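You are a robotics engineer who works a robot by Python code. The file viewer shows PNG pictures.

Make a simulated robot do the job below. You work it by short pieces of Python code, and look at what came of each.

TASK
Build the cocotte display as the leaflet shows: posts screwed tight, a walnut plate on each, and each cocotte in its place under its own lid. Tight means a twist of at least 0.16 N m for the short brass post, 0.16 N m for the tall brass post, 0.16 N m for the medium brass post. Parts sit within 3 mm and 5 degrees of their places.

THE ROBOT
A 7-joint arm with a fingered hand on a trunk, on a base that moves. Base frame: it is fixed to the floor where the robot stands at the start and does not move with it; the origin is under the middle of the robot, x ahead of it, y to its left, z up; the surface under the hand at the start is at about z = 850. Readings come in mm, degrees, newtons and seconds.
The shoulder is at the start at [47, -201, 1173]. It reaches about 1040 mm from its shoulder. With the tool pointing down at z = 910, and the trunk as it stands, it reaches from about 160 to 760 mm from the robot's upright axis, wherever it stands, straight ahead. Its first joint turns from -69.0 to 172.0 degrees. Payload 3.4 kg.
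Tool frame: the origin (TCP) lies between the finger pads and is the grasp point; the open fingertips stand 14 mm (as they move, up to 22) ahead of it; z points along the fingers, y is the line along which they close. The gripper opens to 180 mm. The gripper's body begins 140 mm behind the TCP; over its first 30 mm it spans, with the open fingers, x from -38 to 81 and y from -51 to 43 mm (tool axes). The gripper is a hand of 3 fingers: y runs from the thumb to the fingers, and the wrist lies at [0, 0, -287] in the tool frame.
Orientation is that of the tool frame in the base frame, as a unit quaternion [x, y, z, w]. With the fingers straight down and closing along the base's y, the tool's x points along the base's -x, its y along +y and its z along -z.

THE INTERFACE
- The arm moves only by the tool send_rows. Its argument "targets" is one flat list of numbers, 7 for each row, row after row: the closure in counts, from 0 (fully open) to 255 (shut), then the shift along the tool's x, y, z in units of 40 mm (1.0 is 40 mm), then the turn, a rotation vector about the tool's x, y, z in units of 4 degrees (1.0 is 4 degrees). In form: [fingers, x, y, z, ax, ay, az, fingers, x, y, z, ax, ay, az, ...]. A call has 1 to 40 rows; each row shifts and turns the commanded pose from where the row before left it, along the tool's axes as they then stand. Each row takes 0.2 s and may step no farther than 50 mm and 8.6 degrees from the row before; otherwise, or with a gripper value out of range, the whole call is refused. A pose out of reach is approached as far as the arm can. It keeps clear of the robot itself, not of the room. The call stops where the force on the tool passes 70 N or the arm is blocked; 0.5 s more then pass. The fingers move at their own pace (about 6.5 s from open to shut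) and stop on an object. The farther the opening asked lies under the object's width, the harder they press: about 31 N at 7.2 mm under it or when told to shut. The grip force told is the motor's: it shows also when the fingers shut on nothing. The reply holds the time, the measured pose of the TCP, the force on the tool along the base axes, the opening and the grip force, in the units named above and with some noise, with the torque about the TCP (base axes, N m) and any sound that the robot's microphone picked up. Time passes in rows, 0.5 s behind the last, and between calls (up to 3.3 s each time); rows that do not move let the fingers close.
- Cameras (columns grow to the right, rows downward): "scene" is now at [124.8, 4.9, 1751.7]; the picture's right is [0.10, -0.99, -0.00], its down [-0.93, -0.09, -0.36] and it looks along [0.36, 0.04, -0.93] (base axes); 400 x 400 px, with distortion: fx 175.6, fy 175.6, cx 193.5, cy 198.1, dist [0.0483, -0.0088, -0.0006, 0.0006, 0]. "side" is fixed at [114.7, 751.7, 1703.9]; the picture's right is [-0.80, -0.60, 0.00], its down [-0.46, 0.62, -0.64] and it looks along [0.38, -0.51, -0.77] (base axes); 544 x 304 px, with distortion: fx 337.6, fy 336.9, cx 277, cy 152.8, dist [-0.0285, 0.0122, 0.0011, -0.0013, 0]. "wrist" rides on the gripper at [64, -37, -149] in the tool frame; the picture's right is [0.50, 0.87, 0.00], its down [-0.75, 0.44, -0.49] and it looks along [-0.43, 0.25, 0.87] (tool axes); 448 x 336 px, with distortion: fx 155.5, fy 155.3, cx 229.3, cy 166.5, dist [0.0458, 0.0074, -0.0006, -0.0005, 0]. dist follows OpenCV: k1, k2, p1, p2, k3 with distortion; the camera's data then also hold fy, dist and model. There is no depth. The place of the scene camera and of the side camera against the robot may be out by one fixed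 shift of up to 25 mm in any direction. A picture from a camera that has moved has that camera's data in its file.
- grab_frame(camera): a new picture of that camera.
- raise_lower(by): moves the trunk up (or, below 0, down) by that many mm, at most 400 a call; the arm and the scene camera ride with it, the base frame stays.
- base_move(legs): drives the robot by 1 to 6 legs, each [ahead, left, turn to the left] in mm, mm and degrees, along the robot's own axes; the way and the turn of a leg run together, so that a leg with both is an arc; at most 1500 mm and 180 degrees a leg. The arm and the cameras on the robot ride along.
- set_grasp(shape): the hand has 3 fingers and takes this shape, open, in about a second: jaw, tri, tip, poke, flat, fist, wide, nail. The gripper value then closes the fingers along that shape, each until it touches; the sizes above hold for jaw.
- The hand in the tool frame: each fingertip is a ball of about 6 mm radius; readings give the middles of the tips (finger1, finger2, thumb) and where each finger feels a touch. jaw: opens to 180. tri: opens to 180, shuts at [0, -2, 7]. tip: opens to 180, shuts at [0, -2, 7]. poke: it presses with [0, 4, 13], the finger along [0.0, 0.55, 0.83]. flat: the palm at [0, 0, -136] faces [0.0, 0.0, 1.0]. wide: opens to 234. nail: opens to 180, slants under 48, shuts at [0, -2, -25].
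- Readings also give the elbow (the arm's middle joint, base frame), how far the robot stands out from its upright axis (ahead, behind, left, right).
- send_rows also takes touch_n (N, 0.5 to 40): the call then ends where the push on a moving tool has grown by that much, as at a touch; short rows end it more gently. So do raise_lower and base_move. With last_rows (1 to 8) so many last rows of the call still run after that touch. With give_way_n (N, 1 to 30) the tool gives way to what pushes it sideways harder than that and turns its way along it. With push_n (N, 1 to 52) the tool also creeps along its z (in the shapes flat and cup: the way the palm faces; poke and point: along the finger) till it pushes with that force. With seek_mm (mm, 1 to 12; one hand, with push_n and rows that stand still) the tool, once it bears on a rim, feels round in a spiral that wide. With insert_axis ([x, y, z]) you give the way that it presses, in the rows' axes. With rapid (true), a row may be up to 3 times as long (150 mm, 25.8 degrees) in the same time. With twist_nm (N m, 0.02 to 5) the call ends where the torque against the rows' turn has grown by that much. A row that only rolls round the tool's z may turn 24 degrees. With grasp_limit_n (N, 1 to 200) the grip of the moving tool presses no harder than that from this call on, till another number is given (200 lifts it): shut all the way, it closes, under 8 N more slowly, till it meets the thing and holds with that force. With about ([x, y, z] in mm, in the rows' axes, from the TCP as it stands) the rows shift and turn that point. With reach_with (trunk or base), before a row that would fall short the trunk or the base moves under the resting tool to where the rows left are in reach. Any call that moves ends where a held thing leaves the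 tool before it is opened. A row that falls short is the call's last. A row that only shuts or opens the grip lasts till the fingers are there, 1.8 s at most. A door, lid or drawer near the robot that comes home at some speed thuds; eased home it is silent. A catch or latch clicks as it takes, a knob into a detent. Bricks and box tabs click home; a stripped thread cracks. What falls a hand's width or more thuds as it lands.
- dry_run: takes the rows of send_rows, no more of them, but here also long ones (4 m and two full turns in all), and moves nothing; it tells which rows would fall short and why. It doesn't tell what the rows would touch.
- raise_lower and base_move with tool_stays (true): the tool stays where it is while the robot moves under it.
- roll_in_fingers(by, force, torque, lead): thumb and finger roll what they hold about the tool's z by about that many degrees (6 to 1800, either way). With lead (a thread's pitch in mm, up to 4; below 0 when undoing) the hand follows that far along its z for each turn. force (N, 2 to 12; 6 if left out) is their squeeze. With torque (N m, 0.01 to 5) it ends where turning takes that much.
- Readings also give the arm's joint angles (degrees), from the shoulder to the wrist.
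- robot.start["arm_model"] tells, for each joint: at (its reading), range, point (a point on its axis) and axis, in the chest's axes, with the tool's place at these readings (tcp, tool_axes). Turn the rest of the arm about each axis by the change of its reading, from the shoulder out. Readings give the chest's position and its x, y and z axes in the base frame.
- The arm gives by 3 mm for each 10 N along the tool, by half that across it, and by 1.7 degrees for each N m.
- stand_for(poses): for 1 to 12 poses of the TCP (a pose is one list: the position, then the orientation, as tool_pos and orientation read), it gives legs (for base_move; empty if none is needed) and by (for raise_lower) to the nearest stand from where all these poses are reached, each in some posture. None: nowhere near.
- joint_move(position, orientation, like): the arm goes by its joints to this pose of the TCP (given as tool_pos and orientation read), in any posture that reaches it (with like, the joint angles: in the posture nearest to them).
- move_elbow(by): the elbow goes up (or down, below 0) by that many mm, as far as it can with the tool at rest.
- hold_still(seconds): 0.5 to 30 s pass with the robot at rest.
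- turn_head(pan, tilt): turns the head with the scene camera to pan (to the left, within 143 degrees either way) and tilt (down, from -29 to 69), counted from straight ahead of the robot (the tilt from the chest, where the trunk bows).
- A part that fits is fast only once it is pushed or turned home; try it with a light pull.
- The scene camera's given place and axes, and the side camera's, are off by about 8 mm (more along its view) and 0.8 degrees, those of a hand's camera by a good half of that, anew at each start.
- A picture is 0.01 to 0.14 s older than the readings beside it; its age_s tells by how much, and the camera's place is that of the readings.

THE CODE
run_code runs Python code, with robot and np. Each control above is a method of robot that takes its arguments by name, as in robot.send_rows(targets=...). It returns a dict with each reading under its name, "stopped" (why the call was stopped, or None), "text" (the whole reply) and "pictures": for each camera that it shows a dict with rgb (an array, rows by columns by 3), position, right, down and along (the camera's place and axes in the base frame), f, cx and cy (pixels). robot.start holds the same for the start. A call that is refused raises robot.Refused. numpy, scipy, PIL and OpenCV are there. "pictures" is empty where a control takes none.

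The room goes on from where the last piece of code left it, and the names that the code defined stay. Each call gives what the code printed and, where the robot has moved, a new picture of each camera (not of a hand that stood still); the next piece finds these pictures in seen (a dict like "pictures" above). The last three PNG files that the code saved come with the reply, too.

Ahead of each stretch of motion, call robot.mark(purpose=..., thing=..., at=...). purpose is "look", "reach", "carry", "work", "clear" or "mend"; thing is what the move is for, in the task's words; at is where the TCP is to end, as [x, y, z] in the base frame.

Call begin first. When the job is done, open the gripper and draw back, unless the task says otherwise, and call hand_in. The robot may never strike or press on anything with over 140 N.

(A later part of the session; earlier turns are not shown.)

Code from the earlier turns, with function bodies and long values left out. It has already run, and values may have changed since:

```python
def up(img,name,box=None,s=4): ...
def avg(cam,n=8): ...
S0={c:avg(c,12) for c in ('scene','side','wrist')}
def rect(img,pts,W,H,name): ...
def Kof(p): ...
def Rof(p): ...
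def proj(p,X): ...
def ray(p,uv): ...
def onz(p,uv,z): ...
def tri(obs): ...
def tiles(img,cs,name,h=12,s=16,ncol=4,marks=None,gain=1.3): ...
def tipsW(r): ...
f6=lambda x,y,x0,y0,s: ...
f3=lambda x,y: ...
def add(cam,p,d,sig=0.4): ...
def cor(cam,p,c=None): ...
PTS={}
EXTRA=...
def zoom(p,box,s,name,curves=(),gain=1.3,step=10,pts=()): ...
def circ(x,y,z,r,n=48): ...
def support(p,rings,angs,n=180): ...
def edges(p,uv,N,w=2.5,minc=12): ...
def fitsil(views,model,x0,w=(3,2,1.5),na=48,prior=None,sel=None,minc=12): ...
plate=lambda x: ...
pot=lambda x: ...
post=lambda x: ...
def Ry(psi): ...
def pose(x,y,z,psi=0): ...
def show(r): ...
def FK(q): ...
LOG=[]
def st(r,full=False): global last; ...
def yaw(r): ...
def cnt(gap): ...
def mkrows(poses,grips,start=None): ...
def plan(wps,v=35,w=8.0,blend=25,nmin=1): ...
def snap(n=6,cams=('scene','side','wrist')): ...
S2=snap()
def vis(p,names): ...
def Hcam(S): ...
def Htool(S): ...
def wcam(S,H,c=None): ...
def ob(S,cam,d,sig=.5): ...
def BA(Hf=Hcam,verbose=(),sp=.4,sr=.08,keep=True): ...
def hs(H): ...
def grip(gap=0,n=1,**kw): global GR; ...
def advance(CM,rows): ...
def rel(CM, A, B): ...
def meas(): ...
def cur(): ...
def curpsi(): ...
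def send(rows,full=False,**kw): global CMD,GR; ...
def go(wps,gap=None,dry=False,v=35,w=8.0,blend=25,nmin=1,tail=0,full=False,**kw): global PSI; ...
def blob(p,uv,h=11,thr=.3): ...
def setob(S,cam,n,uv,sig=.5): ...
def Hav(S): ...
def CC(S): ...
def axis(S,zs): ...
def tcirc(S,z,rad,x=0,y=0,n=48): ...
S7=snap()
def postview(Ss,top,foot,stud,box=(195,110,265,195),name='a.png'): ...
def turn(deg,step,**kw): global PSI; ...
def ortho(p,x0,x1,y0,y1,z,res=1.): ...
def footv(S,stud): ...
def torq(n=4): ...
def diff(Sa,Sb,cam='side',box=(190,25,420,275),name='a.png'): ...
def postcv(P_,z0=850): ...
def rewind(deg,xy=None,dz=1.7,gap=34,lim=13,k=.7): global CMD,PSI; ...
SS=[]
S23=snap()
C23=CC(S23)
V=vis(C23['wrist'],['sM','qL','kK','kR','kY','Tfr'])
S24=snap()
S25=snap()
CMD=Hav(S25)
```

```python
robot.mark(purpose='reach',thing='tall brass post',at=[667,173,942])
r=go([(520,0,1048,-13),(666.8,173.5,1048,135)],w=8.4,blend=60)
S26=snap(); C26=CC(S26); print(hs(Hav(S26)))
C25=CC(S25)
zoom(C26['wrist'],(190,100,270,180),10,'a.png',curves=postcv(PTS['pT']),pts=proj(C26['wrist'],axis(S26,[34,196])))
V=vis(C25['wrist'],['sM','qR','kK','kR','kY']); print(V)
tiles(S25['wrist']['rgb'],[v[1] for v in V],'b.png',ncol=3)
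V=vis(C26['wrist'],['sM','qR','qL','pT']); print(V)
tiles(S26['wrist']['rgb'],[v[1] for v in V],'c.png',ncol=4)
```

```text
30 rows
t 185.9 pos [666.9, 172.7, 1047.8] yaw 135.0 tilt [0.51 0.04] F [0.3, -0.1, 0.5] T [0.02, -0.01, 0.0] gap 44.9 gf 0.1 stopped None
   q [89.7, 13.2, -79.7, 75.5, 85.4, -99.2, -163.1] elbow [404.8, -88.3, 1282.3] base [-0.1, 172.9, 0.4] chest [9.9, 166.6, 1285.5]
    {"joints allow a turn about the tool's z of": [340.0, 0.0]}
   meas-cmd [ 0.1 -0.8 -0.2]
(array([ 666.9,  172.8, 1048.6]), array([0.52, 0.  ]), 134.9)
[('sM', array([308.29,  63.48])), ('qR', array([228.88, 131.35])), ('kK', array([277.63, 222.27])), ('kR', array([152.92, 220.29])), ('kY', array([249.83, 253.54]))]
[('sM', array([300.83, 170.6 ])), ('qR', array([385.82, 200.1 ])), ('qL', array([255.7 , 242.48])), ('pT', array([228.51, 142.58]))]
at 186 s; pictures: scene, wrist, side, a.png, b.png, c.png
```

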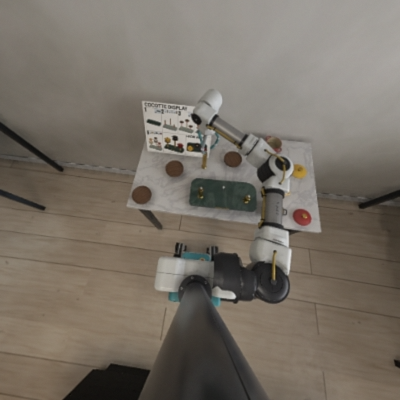

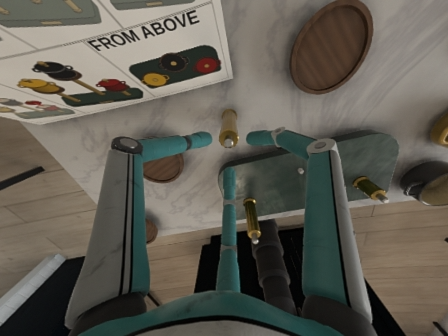

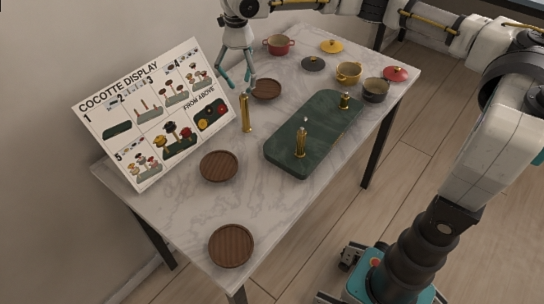

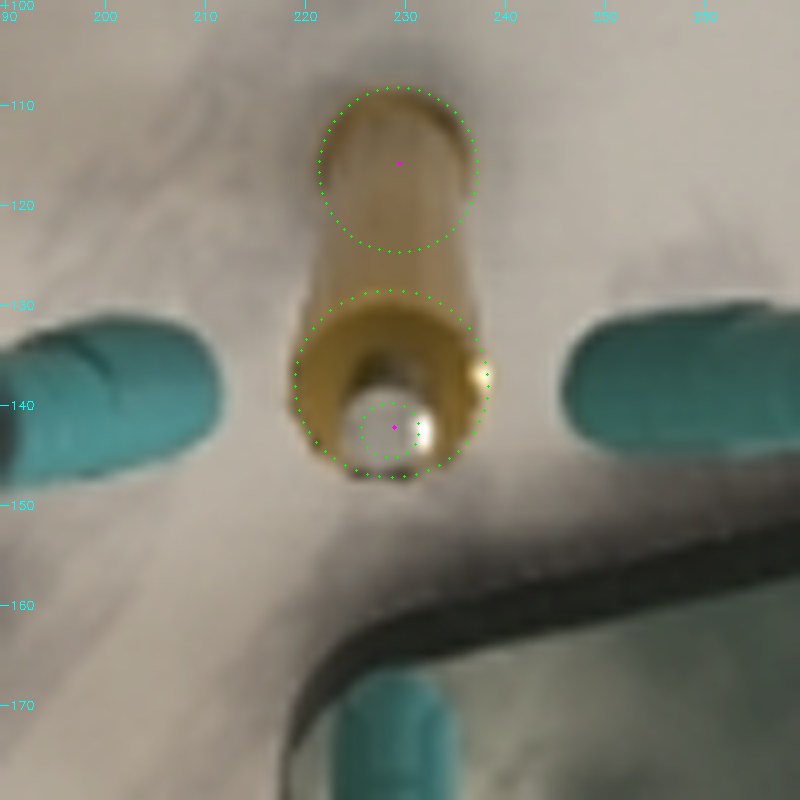

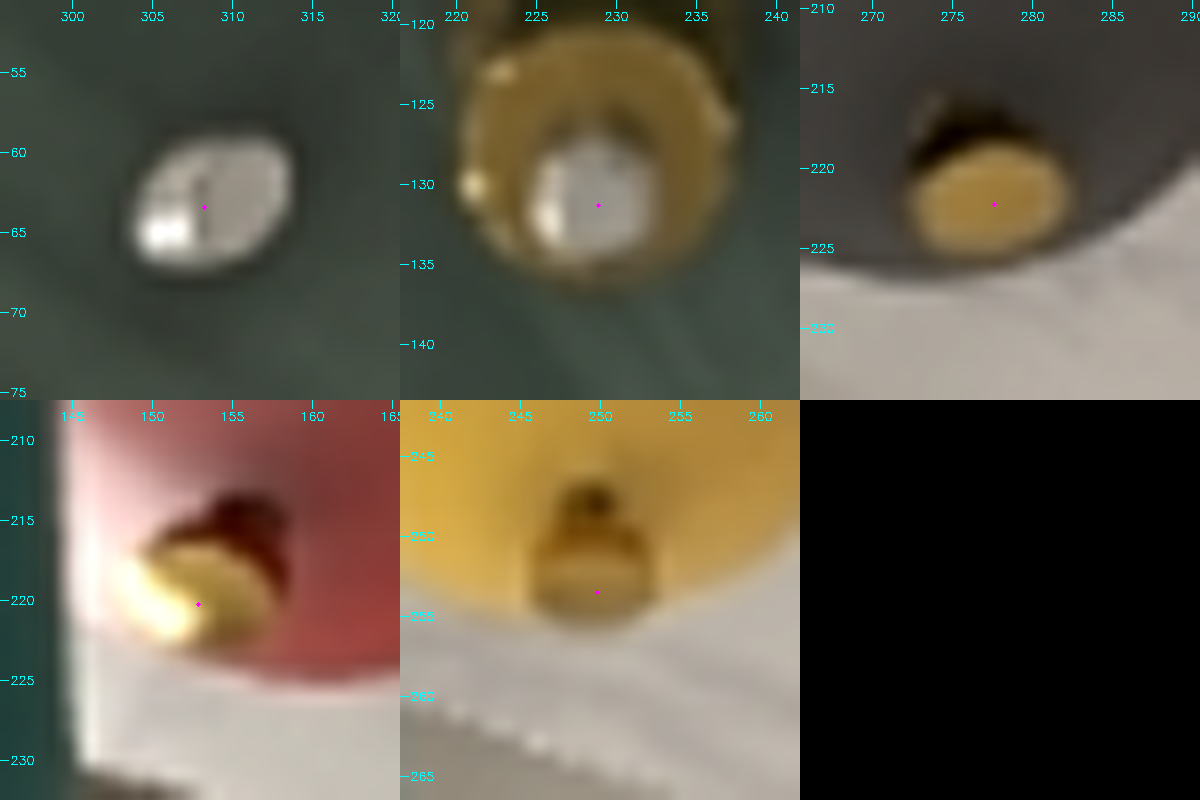

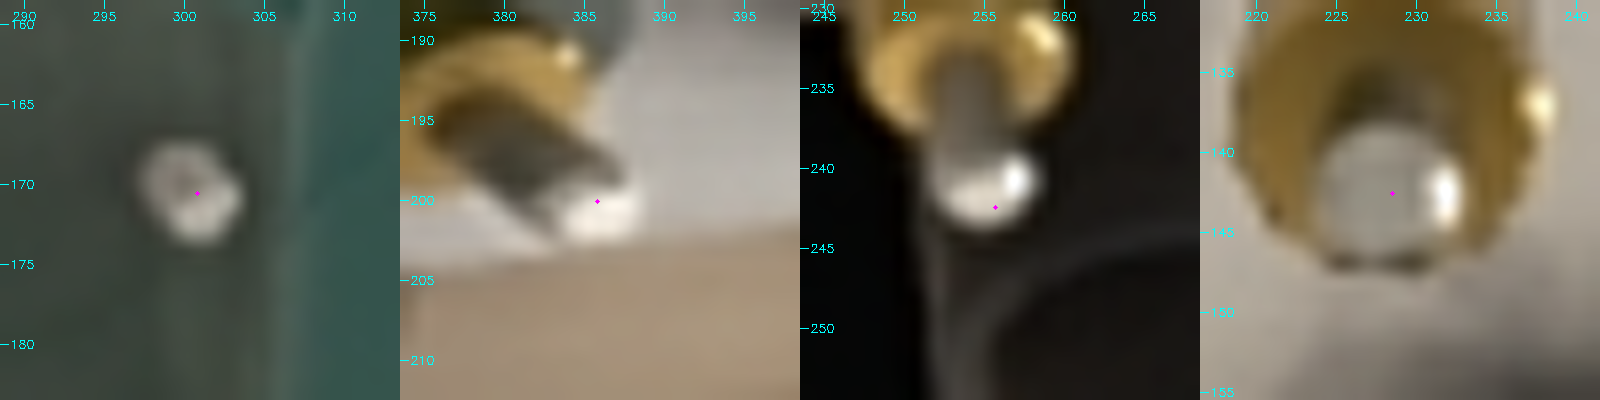

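```python
ob(S25,'wrist',{'sM':(308.8,63.1),'qR':(228.6,131.4),'kK':(277.3,222.0),'kR':(152.7,220.0),'kY':(249.4,253.5)},.5)
ob(S26,'wrist',{'sM':(300.4,170.4),'qR':(385.7,200.7),'qL':(255.1,241.9),'pT':(228.1,142.8)},.5)
KP=('pT','sL','sM','sR','qL','qR','kK','kR','kY')
BA(Hav,KP,sp=.6,sr=.12)
r=go([(666.4,174.4,943,135)],gap=34,v=25)
r=grip(0,2,grasp_limit_n=28)
S27=snap(); C27=CC(S27); print(hs(Hav(S27)))
zoom(C27['wrist'],(190,110,270,210),9,'a.png',curves=postcv(PTS['pT']),pts=proj(C27['wrist'],axis(S27,[-71.5])))
```

```text
scene [-6.05  8.67 -6.1  -0.21  0.16  0.4 ] [3.19 4.11 2.12 0.25 0.18 0.11]
side [ 1.37  7.8  -1.86 -0.38  0.42  0.15] [2.42 2.92 2.63 0.17 0.13 0.12]
wrist [ 1.51  5.68 -3.25  0.11 -0.3  -0.04] [0.41 0.46 0.7  0.11 0.09 0.09]
kK [ 681.89 -274.6   881.78] [2.95 2.95 2.93]
kR [ 377.37 -416.11  884.25] [1.28 2.91 2.66]
kY [ 682.6  -426.53  884.21] [2.37 3.11 2.68]
pT [ 666.74  173.65 1014.66] [0.66 0.61 1.23]
qL [443.01 178.52 999.49] [0.4  0.4  0.81]
qR [441.13 -91.34 948.5 ] [0.45 0.5  0.99]
sL [443.11 178.62 887.25] [0.39 0.43 0.85]
sM [512.02  43.1  887.22] [0.4  0.4  0.86]
sR [441.25 -91.39 887.32] [0.49 0.55 0.88]
big [(0, 'scene', 'Tfl', [-0.1, 1.1]), (0, 'wrist', 2, [1.1, 0.0]), (2, 'wrist', 0, [-0.9, 0.3])]
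cost 27.857639576593904 361
7 rows
t 188.0 pos [667.8, 172.2, 943.0] yaw 135.0 tilt [ 0.47 -0.07] F [-0.3, 0.1, 0.6] T [0.01, -0.03, -0.01] gap 36.2 gf 0.1 stopped None
   q [82.2, 13.1, -84.5, 74.5, 80.1, -91.1, -163.9] elbow [404.8, -83.3, 1229.4] base [0.1, 172.9, 0.4] chest [10.0, 167.8, 1285.2]
    {"joints allow a turn about the tool's z of": [350.0, 0.0]}
   meas-cmd [ 1.4 -2.2  0. ]
t 189.9 pos [668.3, 172.4, 942.1] yaw 135.0 tilt [ 0.32 -0.13] F [-0.6, 0.2, -0.3] T [0.01, 0.04, -0.01] gap 0.0 gf 2.9 stopped None
   q [82.2, 13.2, -84.4, 74.6, 80.2, -91.1, -163.9] elbow [402.4, -88.5, 1231.5] base [-0.2, 172.9, 0.4] chest [9.4, 166.0, 1285.4]
    {'mean force': [0.17, 0.02, 0.16], "joints allow a turn about the tool's z of": [350.0, 0.0]}
   tips [[3.3, 3.1, 8.3], [-3.9, 2.9, 7.8], [0.1, -5.1, 7.9]]
(array([668.4, 173.1, 942.4]), array([ 0.34, -0.13]), 135.0)
at 190 s; pictures: scene, wrist, side, a.png
```

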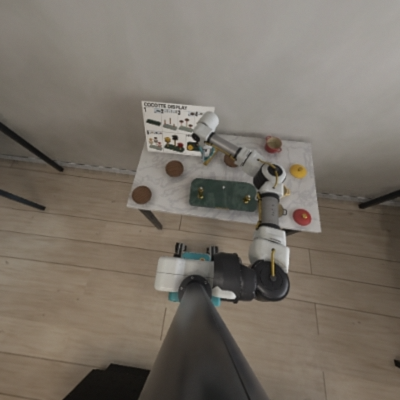

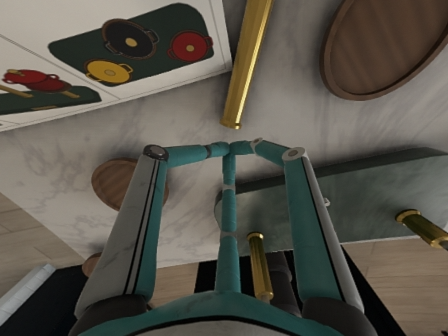

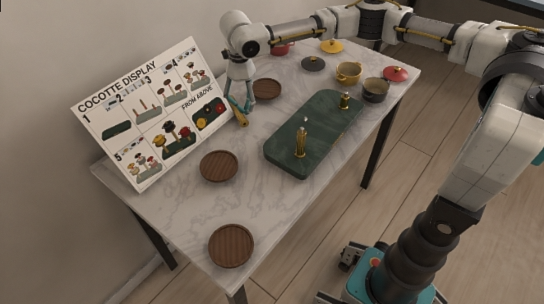

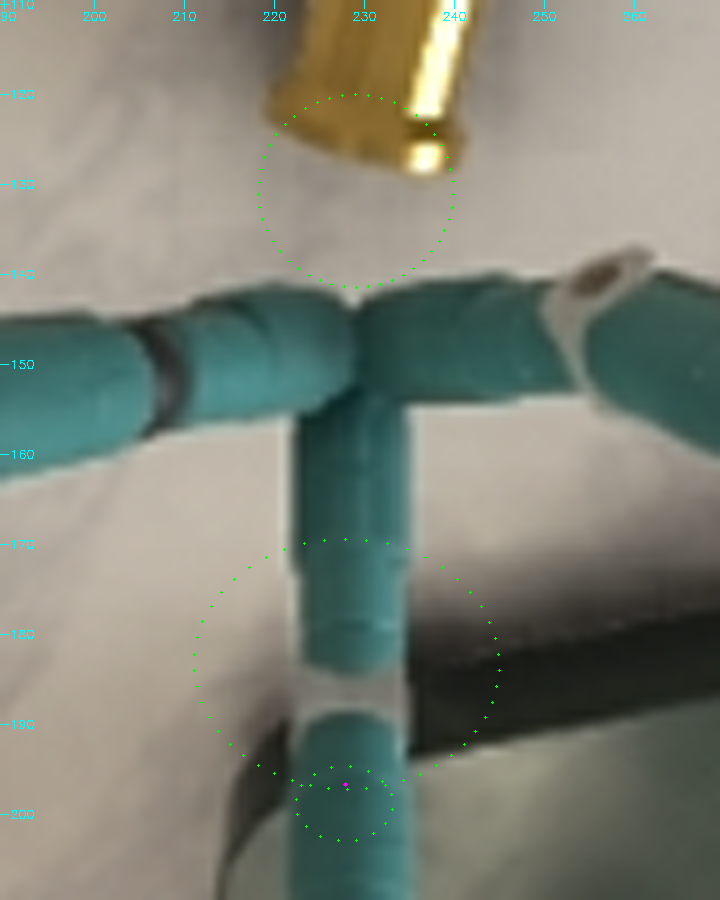

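```python
print(LOG[-2]['text']); print(LOG[-1]['text'])
h=robot.hold_still(seconds=1); st(h)
S28=snap(); C28=CC(S28)
zoom(C28['wrist'],(120,0,400,180),6,'a.png')
zoom(C28['side'],(200,60,300,150),14,'b.png')
zoom(C28['scene'],(180,120,260,190),14,'c.png')
```

```text
clock: 188.0
tool_pos: [667.8, 172.2, 943.0]
orientation: [0.924, -0.383, 0.004, -0.001]
force: [-0.3, 0.1, 0.6]
ft_torque: [0.01, -0.03, -0.01]
finger_gap: 36.2
grasp_force: 0.1
shape: jaw
fingertips: [[19.8, 11.6, 7.3], [-26.2, 13.4, 7.7], [-0.2, -22.6, 6.7]]
joint angles: [82.2, 13.1, -84.5, 74.5, 80.1, -91.1, -163.9]
elbow: [404.8, -83.3, 1229.4]
joints allow a turn about the tool's z of: [350.0, 0.0]
trunk travel left (down, up): [-391.0, 151.0]
robot x, y, heading: [0.1, 172.9, 0.4]
stands out: [764.0, 260.0, 252.0, 334.0]
chest position: [10.0, 167.8, 1285.2]
chest axes: [[0.9998, 0.002, -0.0206], [-0.0019, 1.0, 0.0023], [0.0206, -0.0023, 0.9998]]
head pan, tilt: [5.8, 68.7]
clock: 189.9
tool_pos: [668.3, 172.4, 942.1]
orientation: [0.924, -0.383, 0.003, 0.0]
force: [-0.6, 0.2, -0.3]
mean force: [0.17, 0.02, 0.16]
ft_torque: [0.01, 0.04, -0.01]
finger_gap: 0.0
grasp_force: 2.9
shape: jaw
fingertips: [[3.3, 3.1, 8.3], [-3.9, 2.9, 7.8], [0.1, -5.1, 7.9]]
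joint angles: [82.2, 13.2, -84.4, 74.6, 80.2, -91.1, -163.9]
elbow: [402.4, -88.5, 1231.5]
joints allow a turn about the tool's z of: [350.0, 0.0]
trunk travel left (down, up): [-391.0, 151.0]
robot x, y, heading: [-0.2, 172.9, 0.4]
stands out: [764.0, 260.0, 252.0, 335.0]
chest position: [9.4, 166.0, 1285.4]
chest axes: [[0.9998, 0.0019, -0.0213], [-0.0019, 1.0, 0.0024], [0.0213, -0.0023, 0.9998]]
head pan, tilt: [5.8, 68.8]
t 190.9 pos [668.4, 172.6, 942.1] yaw 135.0 tilt [ 0.32 -0.13] F [-0.3, 0.1, 0.3] T [0.0, 0.01, 0.05] gap 0.0 gf 3.8 stopped None
   q [82.2, 13.2, -84.4, 74.6, 80.2, -91.1, -163.9] elbow [403.0, -89.2, 1228.4] base [-0.1, 172.9, 0.4] chest [9.4, 166.0, 1285.4]
    {'mean force': [-0.25, -0.07, 0.0]}
at 191 s; pictures: scene, wrist, side, a.png, b.png, c.png
```

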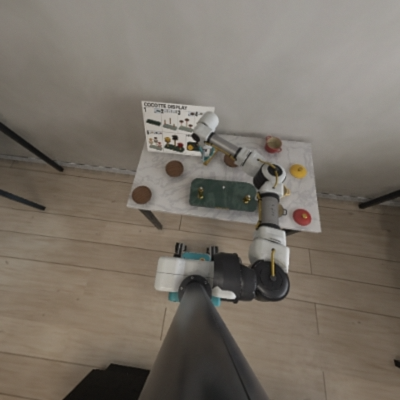

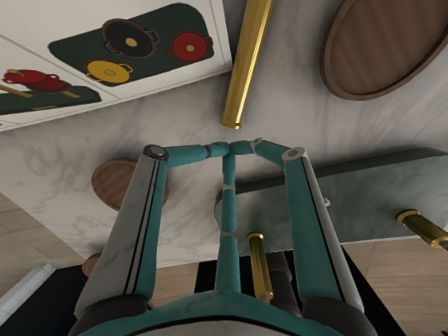

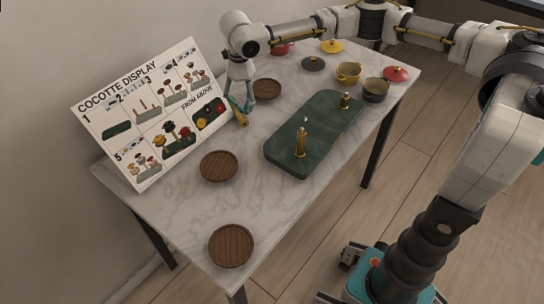

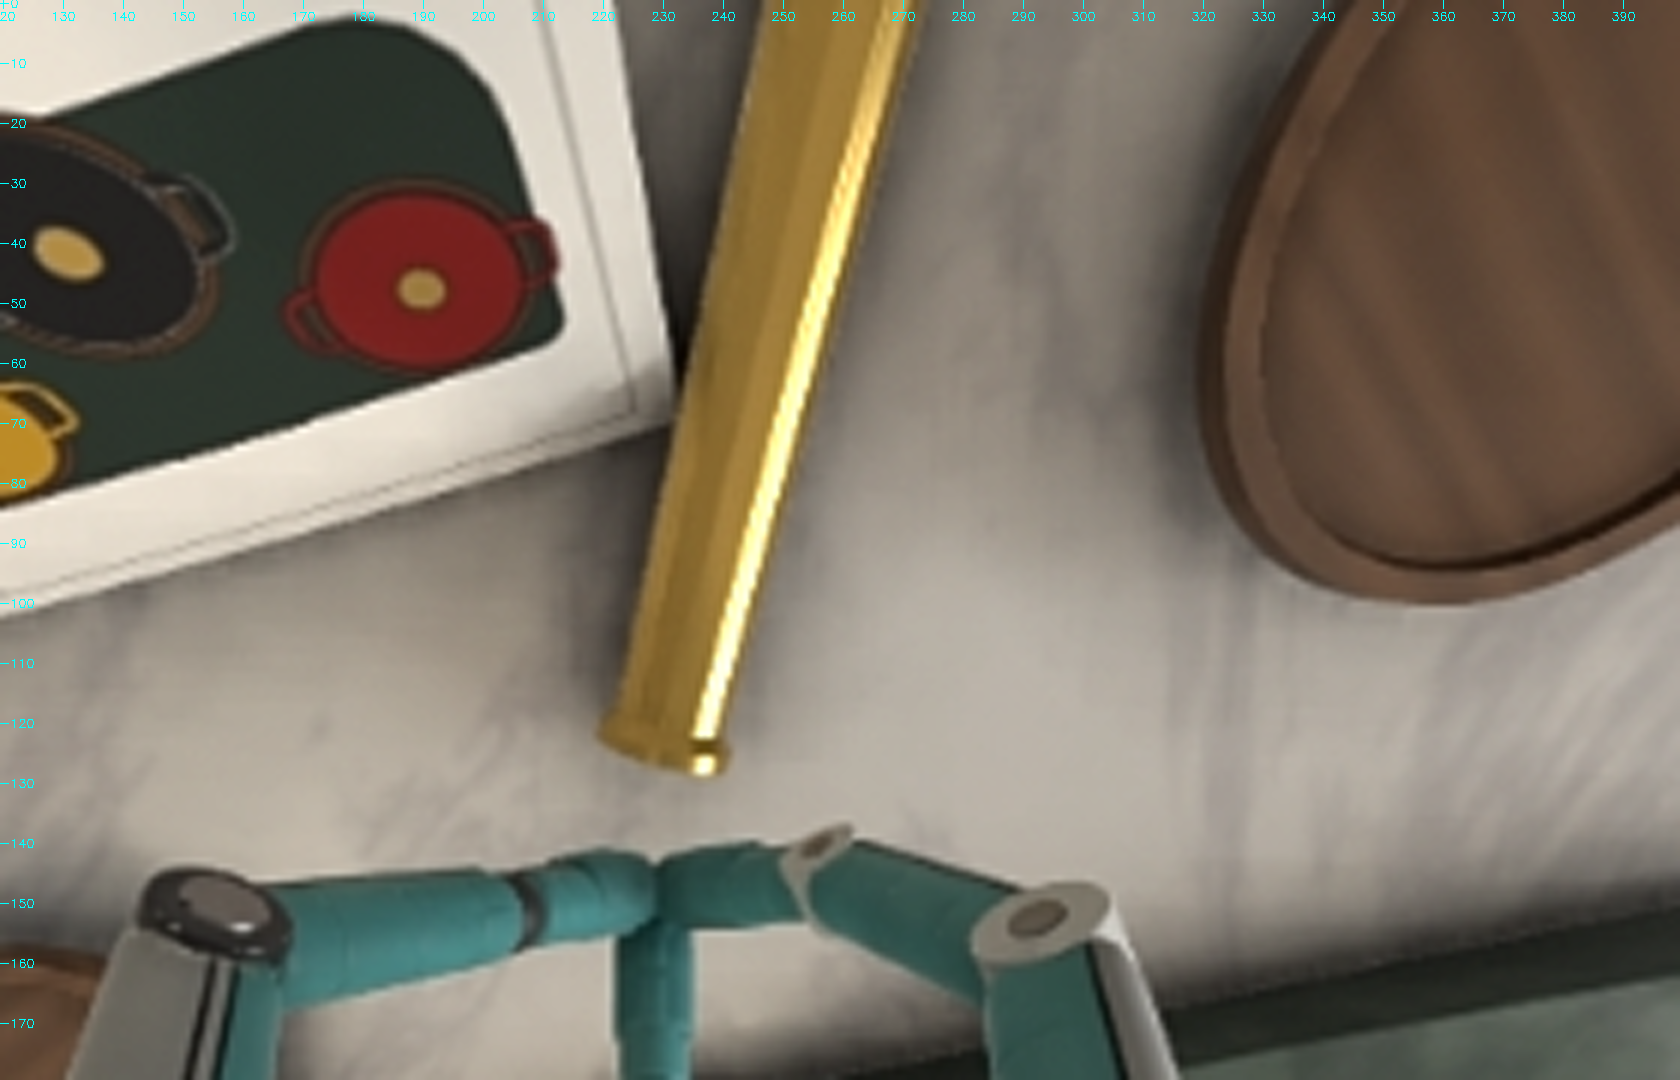

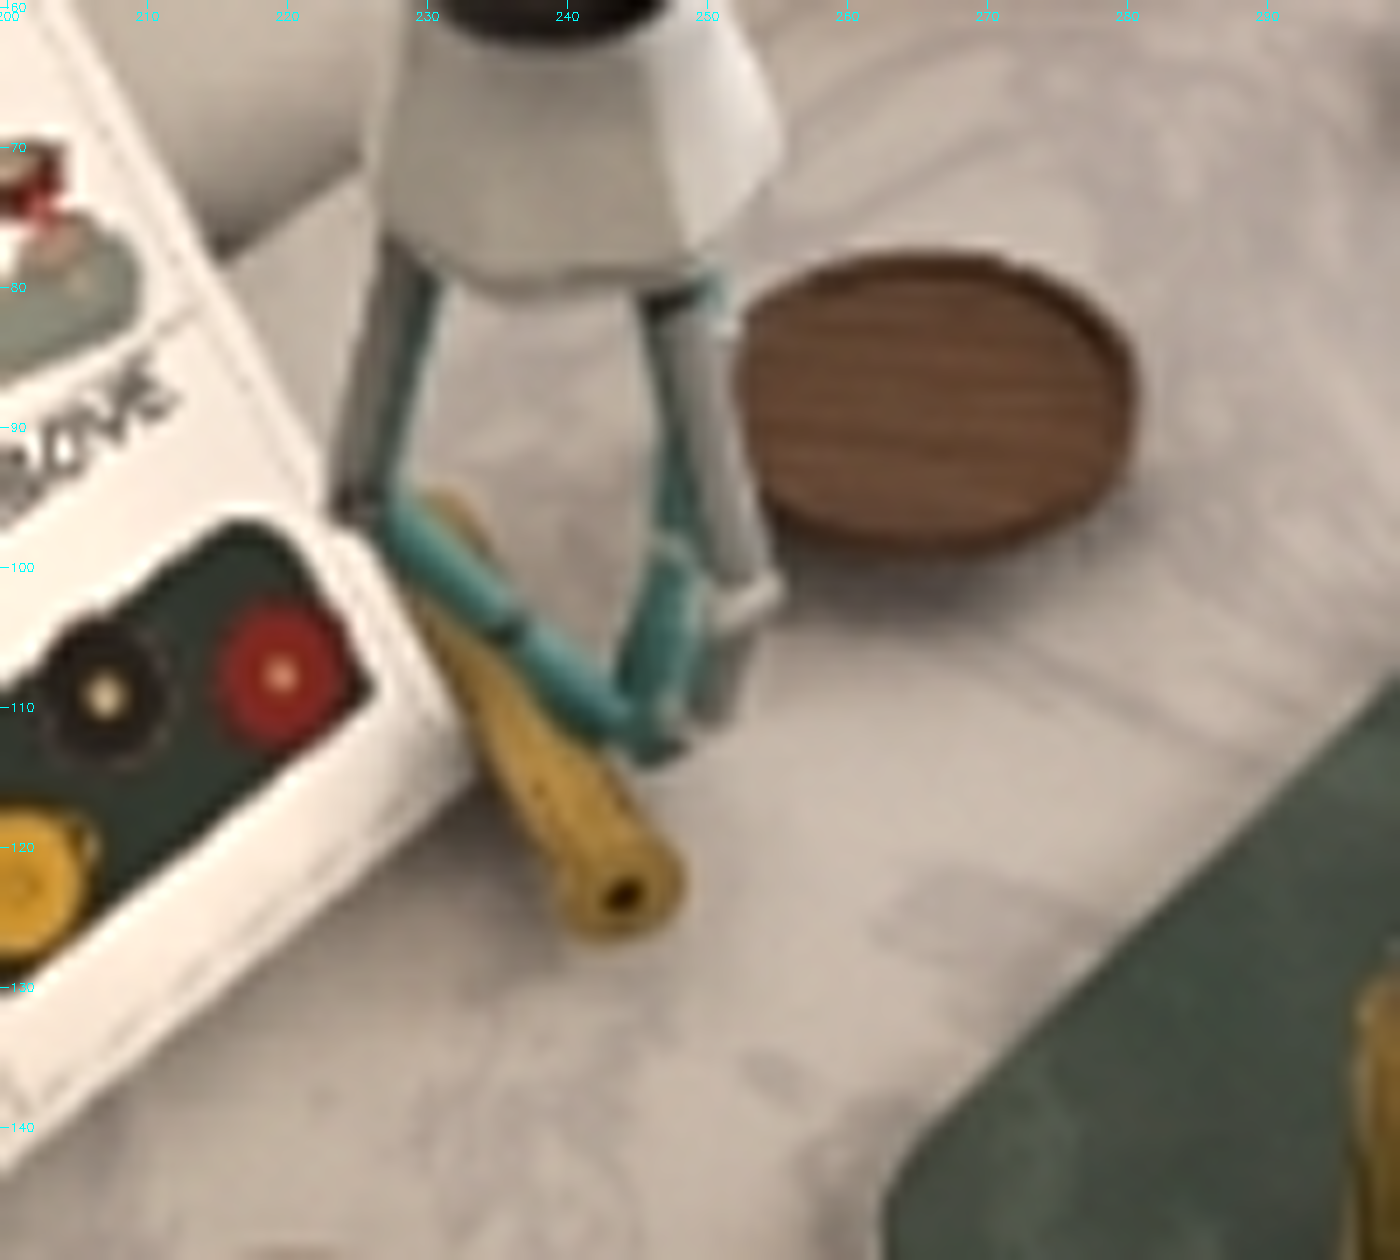

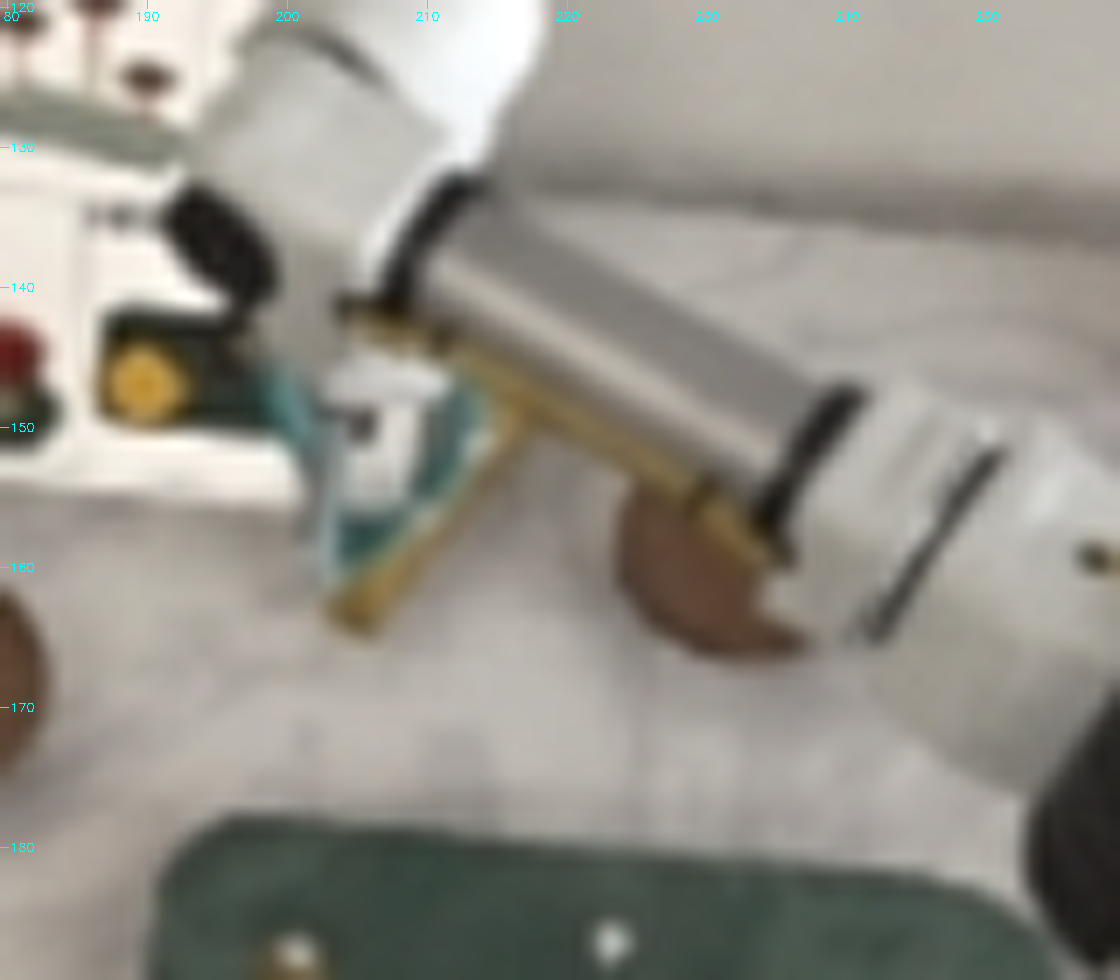

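```python
w=C28['wrist']
A=onz(w,(230.0,125.3),867)[0]; B=onz(w,(260.0,0),863.7)[0]; a=(B-A)/np.linalg.norm(B-A); print(A,B,np.degrees(np.arctan2(a[1],a[0])))
print('foot hole side',onz(C28['side'],(244.1,123.3),867), tri([(w,(230,125.3)),(C28['side'],(244.1,123.3))]))
def ring(c,a,r,n=32):
    u=np.cross(a,[0.3,0.1,1.]); u/=np.linalg.norm(u); v=np.cross(a,u); t=np.linspace(0,2*np.pi,n,endpoint=False)[:,None]; return c+r*(np.cos(t)*u+np.sin(t)*v)
def lyingcv(A,a): return [ring(A,a,17),ring(A+4*a,a,17)]+[ring(A+s*a,a,13.3) for s in (40,80,110,147)]+[ring(A+164.5*a,a,5,12)]
print('Lr',tri([(w,(189.7,47.7)),(C28['side'],(219.5,107.8))]),PTS['Lr']); print('Lk',tri([(w,(130.7,41.7)),(C28['side'],(206.9,109.2))]),PTS['Lk'])
print('edge',onz(w,[(232.5,70),(180,84.5),(120,102)],PTS['Lbr'][2]),PTS['Lbr'],PTS['Ltr'])
zoom(w,(150,0,330,170),6,'a.png',curves=lyingcv(A,a)); zoom(C28['side'],(210,80,270,140),14,'b.png',curves=lyingcv(A,a))
# knuckles in the tool frame
for S,sv,wv in ((S7,(283,130.3),(139.5,148)),(S2,(232.8,158.7),(122,142.5)),(S0,None,None)):
    if sv is None: continue
    C=CC(S); H=Hav(S); X,e=tri([(C['side'],sv),(C['wrist'],wv)]); print('thumb knuckle',S['r']['finger_gap'],H[1].inv().apply(X-H[0]),e)
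C=CC(S2); H=Hav(S2)
X,e=tri([(C['side'],(305,91)),(C['scene'],(149.5,175))]); print('J6 cap',X-H[0],e)
C=CC(S0); H=Hav(S0)
t=zoom(C['side'],(225,0,325,105),10,'c.png',curves=[H[0]+H[1].apply([[r_*.866,-r_*.5,z] for r_ in (74,90,100,110) for z in range(-200,-129,10)])]+[tcirc(S0,z,r_) for z,r_ in ((-140,43),(-200,35))])
```

```text
[679.05 168.96 867.  ] [793.45 105.98 863.7 ] -28.831652125829436
foot hole side [[677.51 169.63 867.  ]] (array([678.56, 168.87, 865.65]), [[0.1, 0.1], [-0.1, 0.0]])
Lr (array([771.07, 185.89, 899.5 ]), [[0.1, 0.1], [-0.0, -0.0]]) [762.67 185.88 899.8 ]
Lk (array([783.09, 230.62, 920.22]), [[0.1, 0.1], [-0.0, -0.0]]) [776.22 230.21 919.24]
edge [[744.22 148.09 854.03]
 [746.55 221.59 854.03]
 [746.73 312.65 854.03]] [734.3  147.25 854.03] [ 887.64  139.51 1112.06]
thumb knuckle 23.7 [  4.19 -63.37 -67.71] [[0.4, -0.0], [-1.4, -1.7]]
thumb knuckle 56.0 [  4.48 -70.08 -71.31] [[-0.0, -0.0], [0.2, 0.1]]
J6 cap [-93.24 -26.26 287.42] [[0.6, 0.5], [-0.0, -0.5]]
at 191 s; pictures: a.png, b.png, c.png
```

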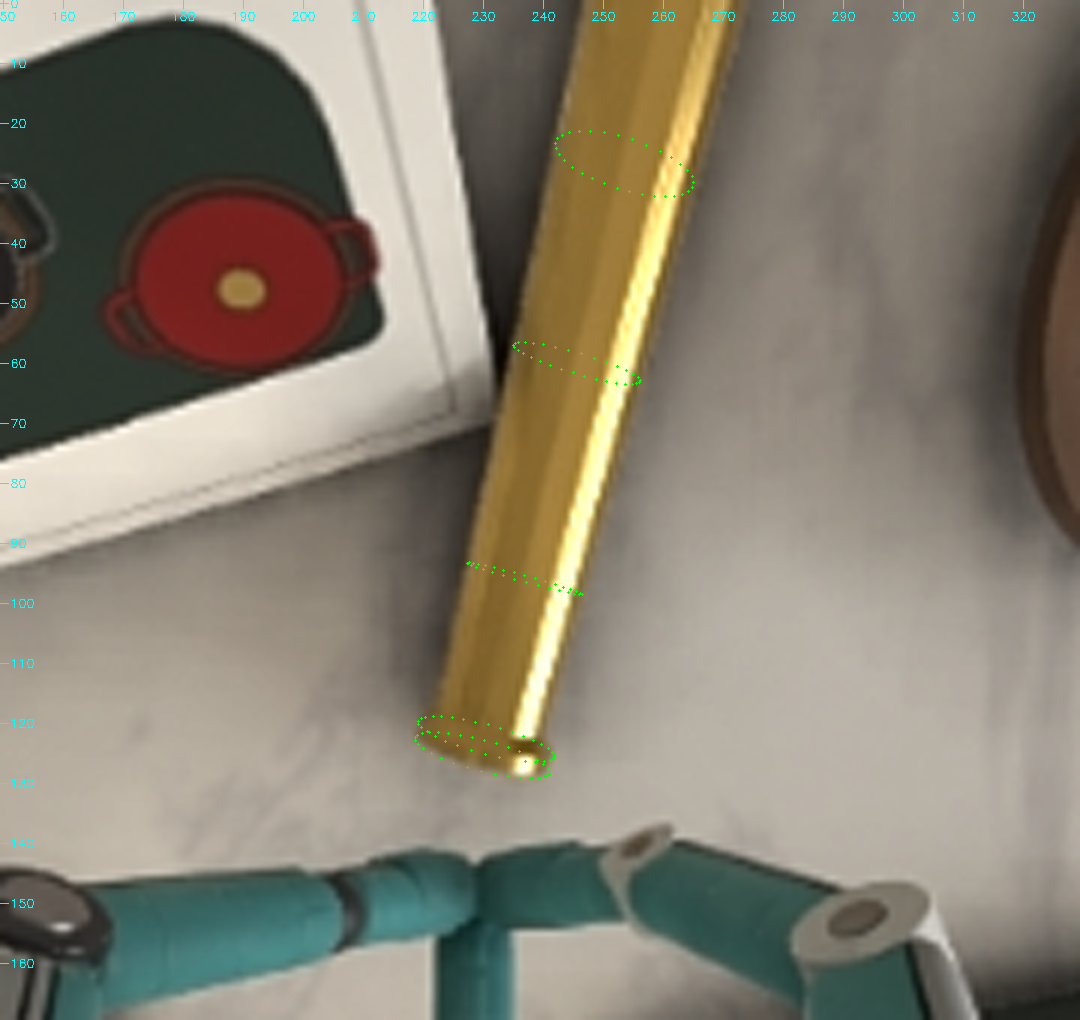

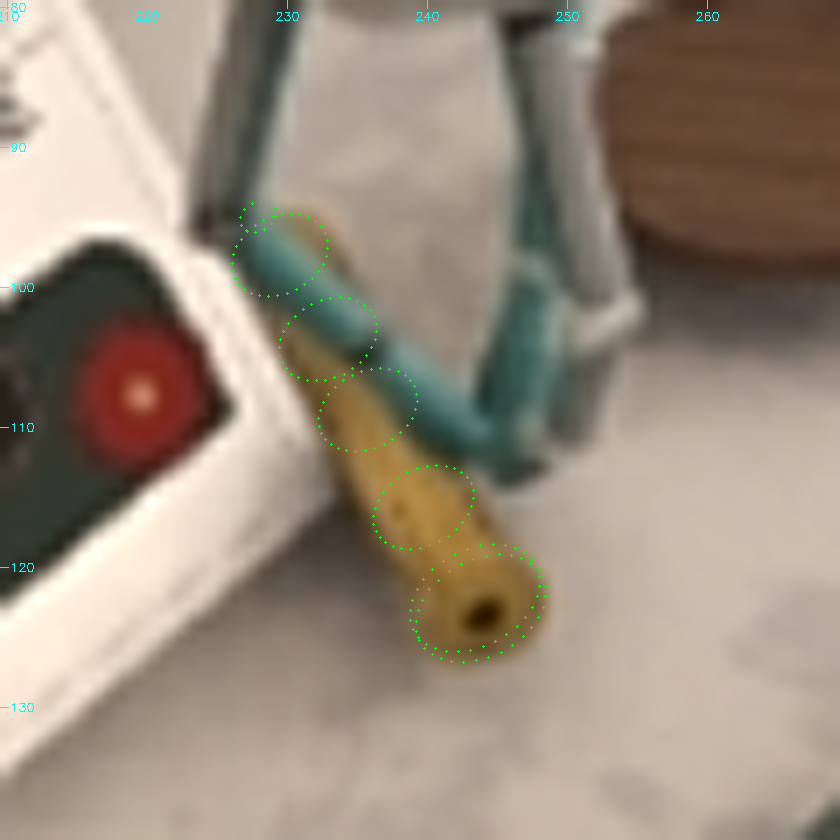

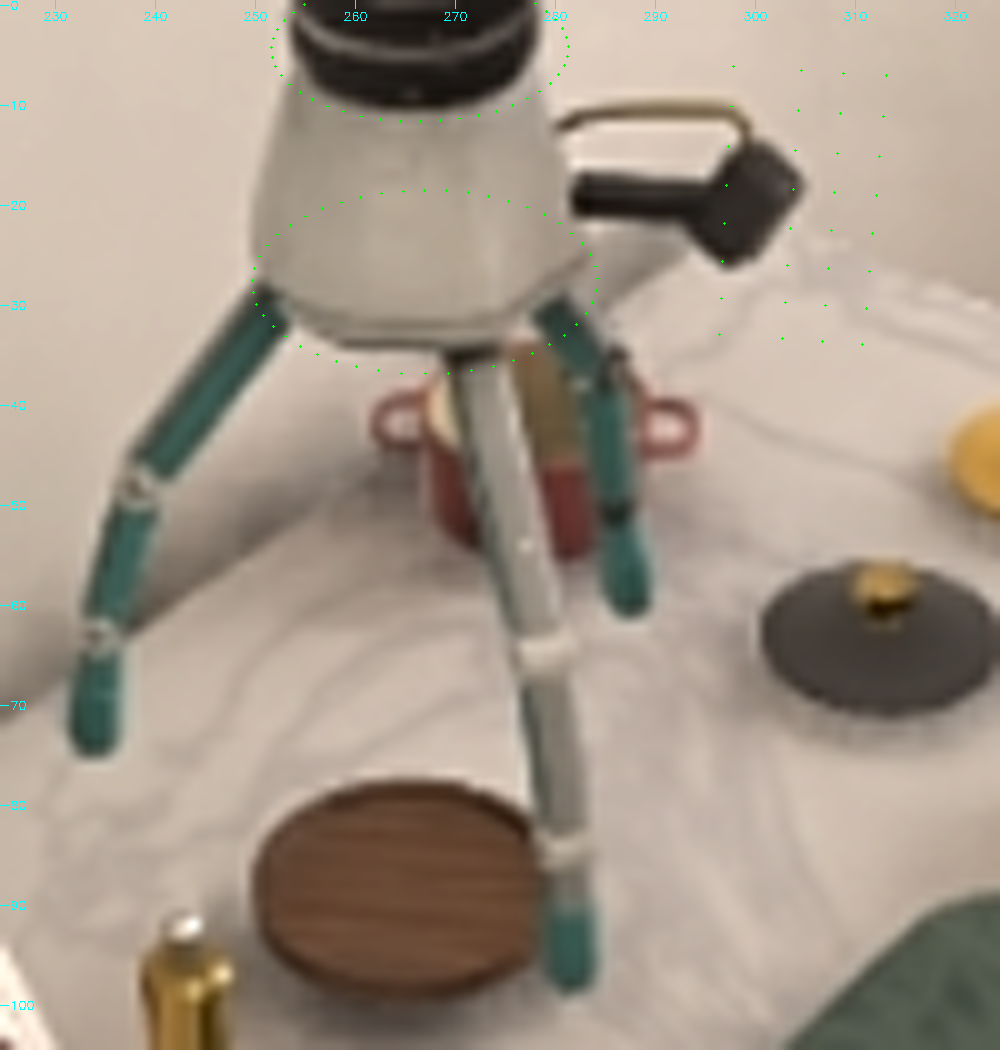

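```python
CMD=(CMD[0],CMD[1]); OFF=(Hav(S27)[0]+Hav(S28)[0])/2-CMD[0]; print(OFF)
robot.mark(purpose='mend',thing='tall brass post',at=[694,160,873])
t=np.array([694.5,160.3,873.5])-OFF
r=go([(t[0],t[1],925,121.2),(t[0],t[1],t[2],121.2)],gap=60,v=4.5,blend=10,touch_n=4)
S29=snap(); C29=CC(S29); print(hs(Hav(S29)),r['fingertips'])
A=np.array([678.7,169,867.])
zoom(C29['wrist'],(150,50,330,220),6,'a.png',curves=lyingcv(A,a),pts=proj(C29['wrist'],tipsW(r)))
```

```text
[ 2.03 -1.27 -0.62]
22 rows
t 196.0 pos [694.4, 159.6, 874.2] yaw 121.1 tilt [ 0.46 -0.13] F [0.6, -0.4, 0.2] T [-0.02, 0.01, -0.01] gap 59.5 gf 0.1 stopped None
   q [77.2, 10.1, -85.3, 64.0, 76.1, -85.7, -157.2] elbow [400.7, -62.6, 1198.0] base [-0.1, 172.9, 0.4] chest [9.5, 166.1, 1285.4]
    {"joints allow a turn about the tool's z of": [360.0, -10.0]}
   meas-cmd [ 1.9 -2.   0.1]
(array([694.2, 160.4, 874.4]), array([ 0.46, -0.07]), 121.1) [[31.1, 18.3, 6.2], [-30.0, 17.8, 6.1], [0.2, -35.9, 7.1]]
at 196 s; pictures: scene, wrist, side, a.png
```

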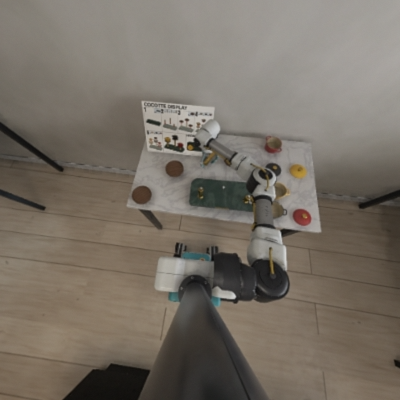

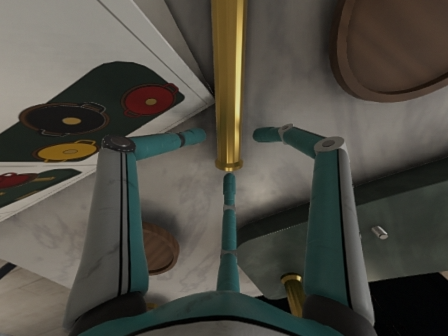

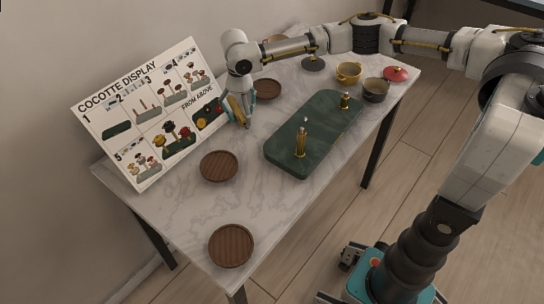

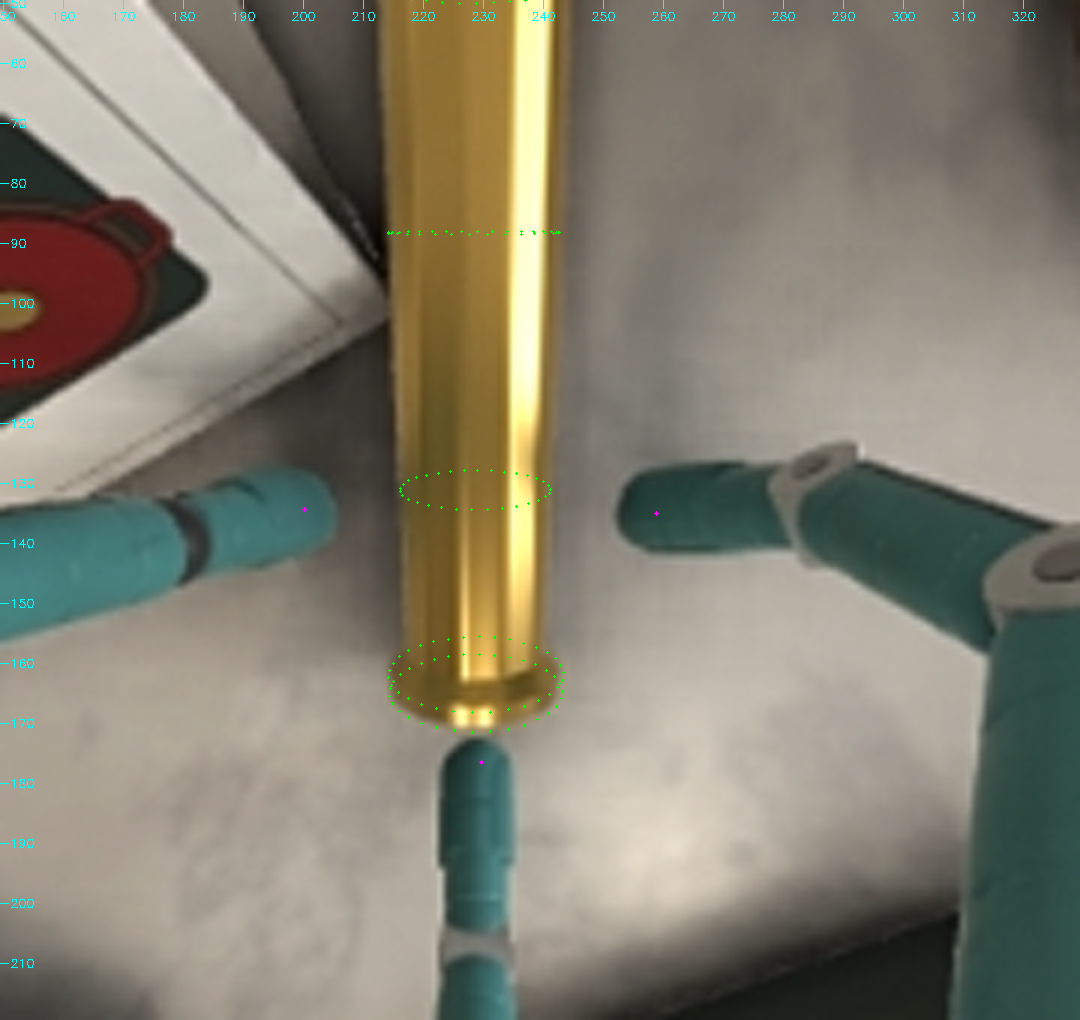

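```python
p=CMD[0]
r=go([(p[0],p[1],p[2]-2.5,121.2)],gap=0,nmin=2,tail=6,grasp_limit_n=20)
S30=snap(); C30=CC(S30); print(hs(Hav(S30)),r['fingertips'])
zoom(C30['wrist'],(150,50,330,220),6,'a.png',curves=lyingcv(A,a),pts=proj(C30['wrist'],tipsW(r)))
```

```text
2 rows
t 198.3 pos [692.6, 160.8, 871.4] yaw 121.2 tilt [0.41 0.03] F [-0.1, 1.5, 0.2] T [0.06, 0.07, 0.0] gap 27.9 gf 18.1 stopped None
   q [77.0, 10.1, -85.3, 63.8, 76.1, -85.5, -157.3] elbow [399.4, -64.7, 1192.2] base [-0.1, 172.9, 0.4] chest [9.3, 166.4, 1285.4]
    {'mean force': [-0.27, 0.74, 0.4], 'touch': [[14.3, 8.4, 7.0], [-13.1, 8.9, 8.8], [1.9, -15.5, 6.4]], "joints allow a turn about the tool's z of": [360.0, -10.0]}
   meas-cmd [ 0.1 -0.8 -0.2]
(array([692.4, 161. , 871.5]), array([0.43, 0.07]), 121.2) [[16.0, 11.1, 7.1], [-13.4, 9.0, 5.9], [-0.2, -16.9, 5.8]]
at 198 s; pictures: scene, wrist, side, a.png
```

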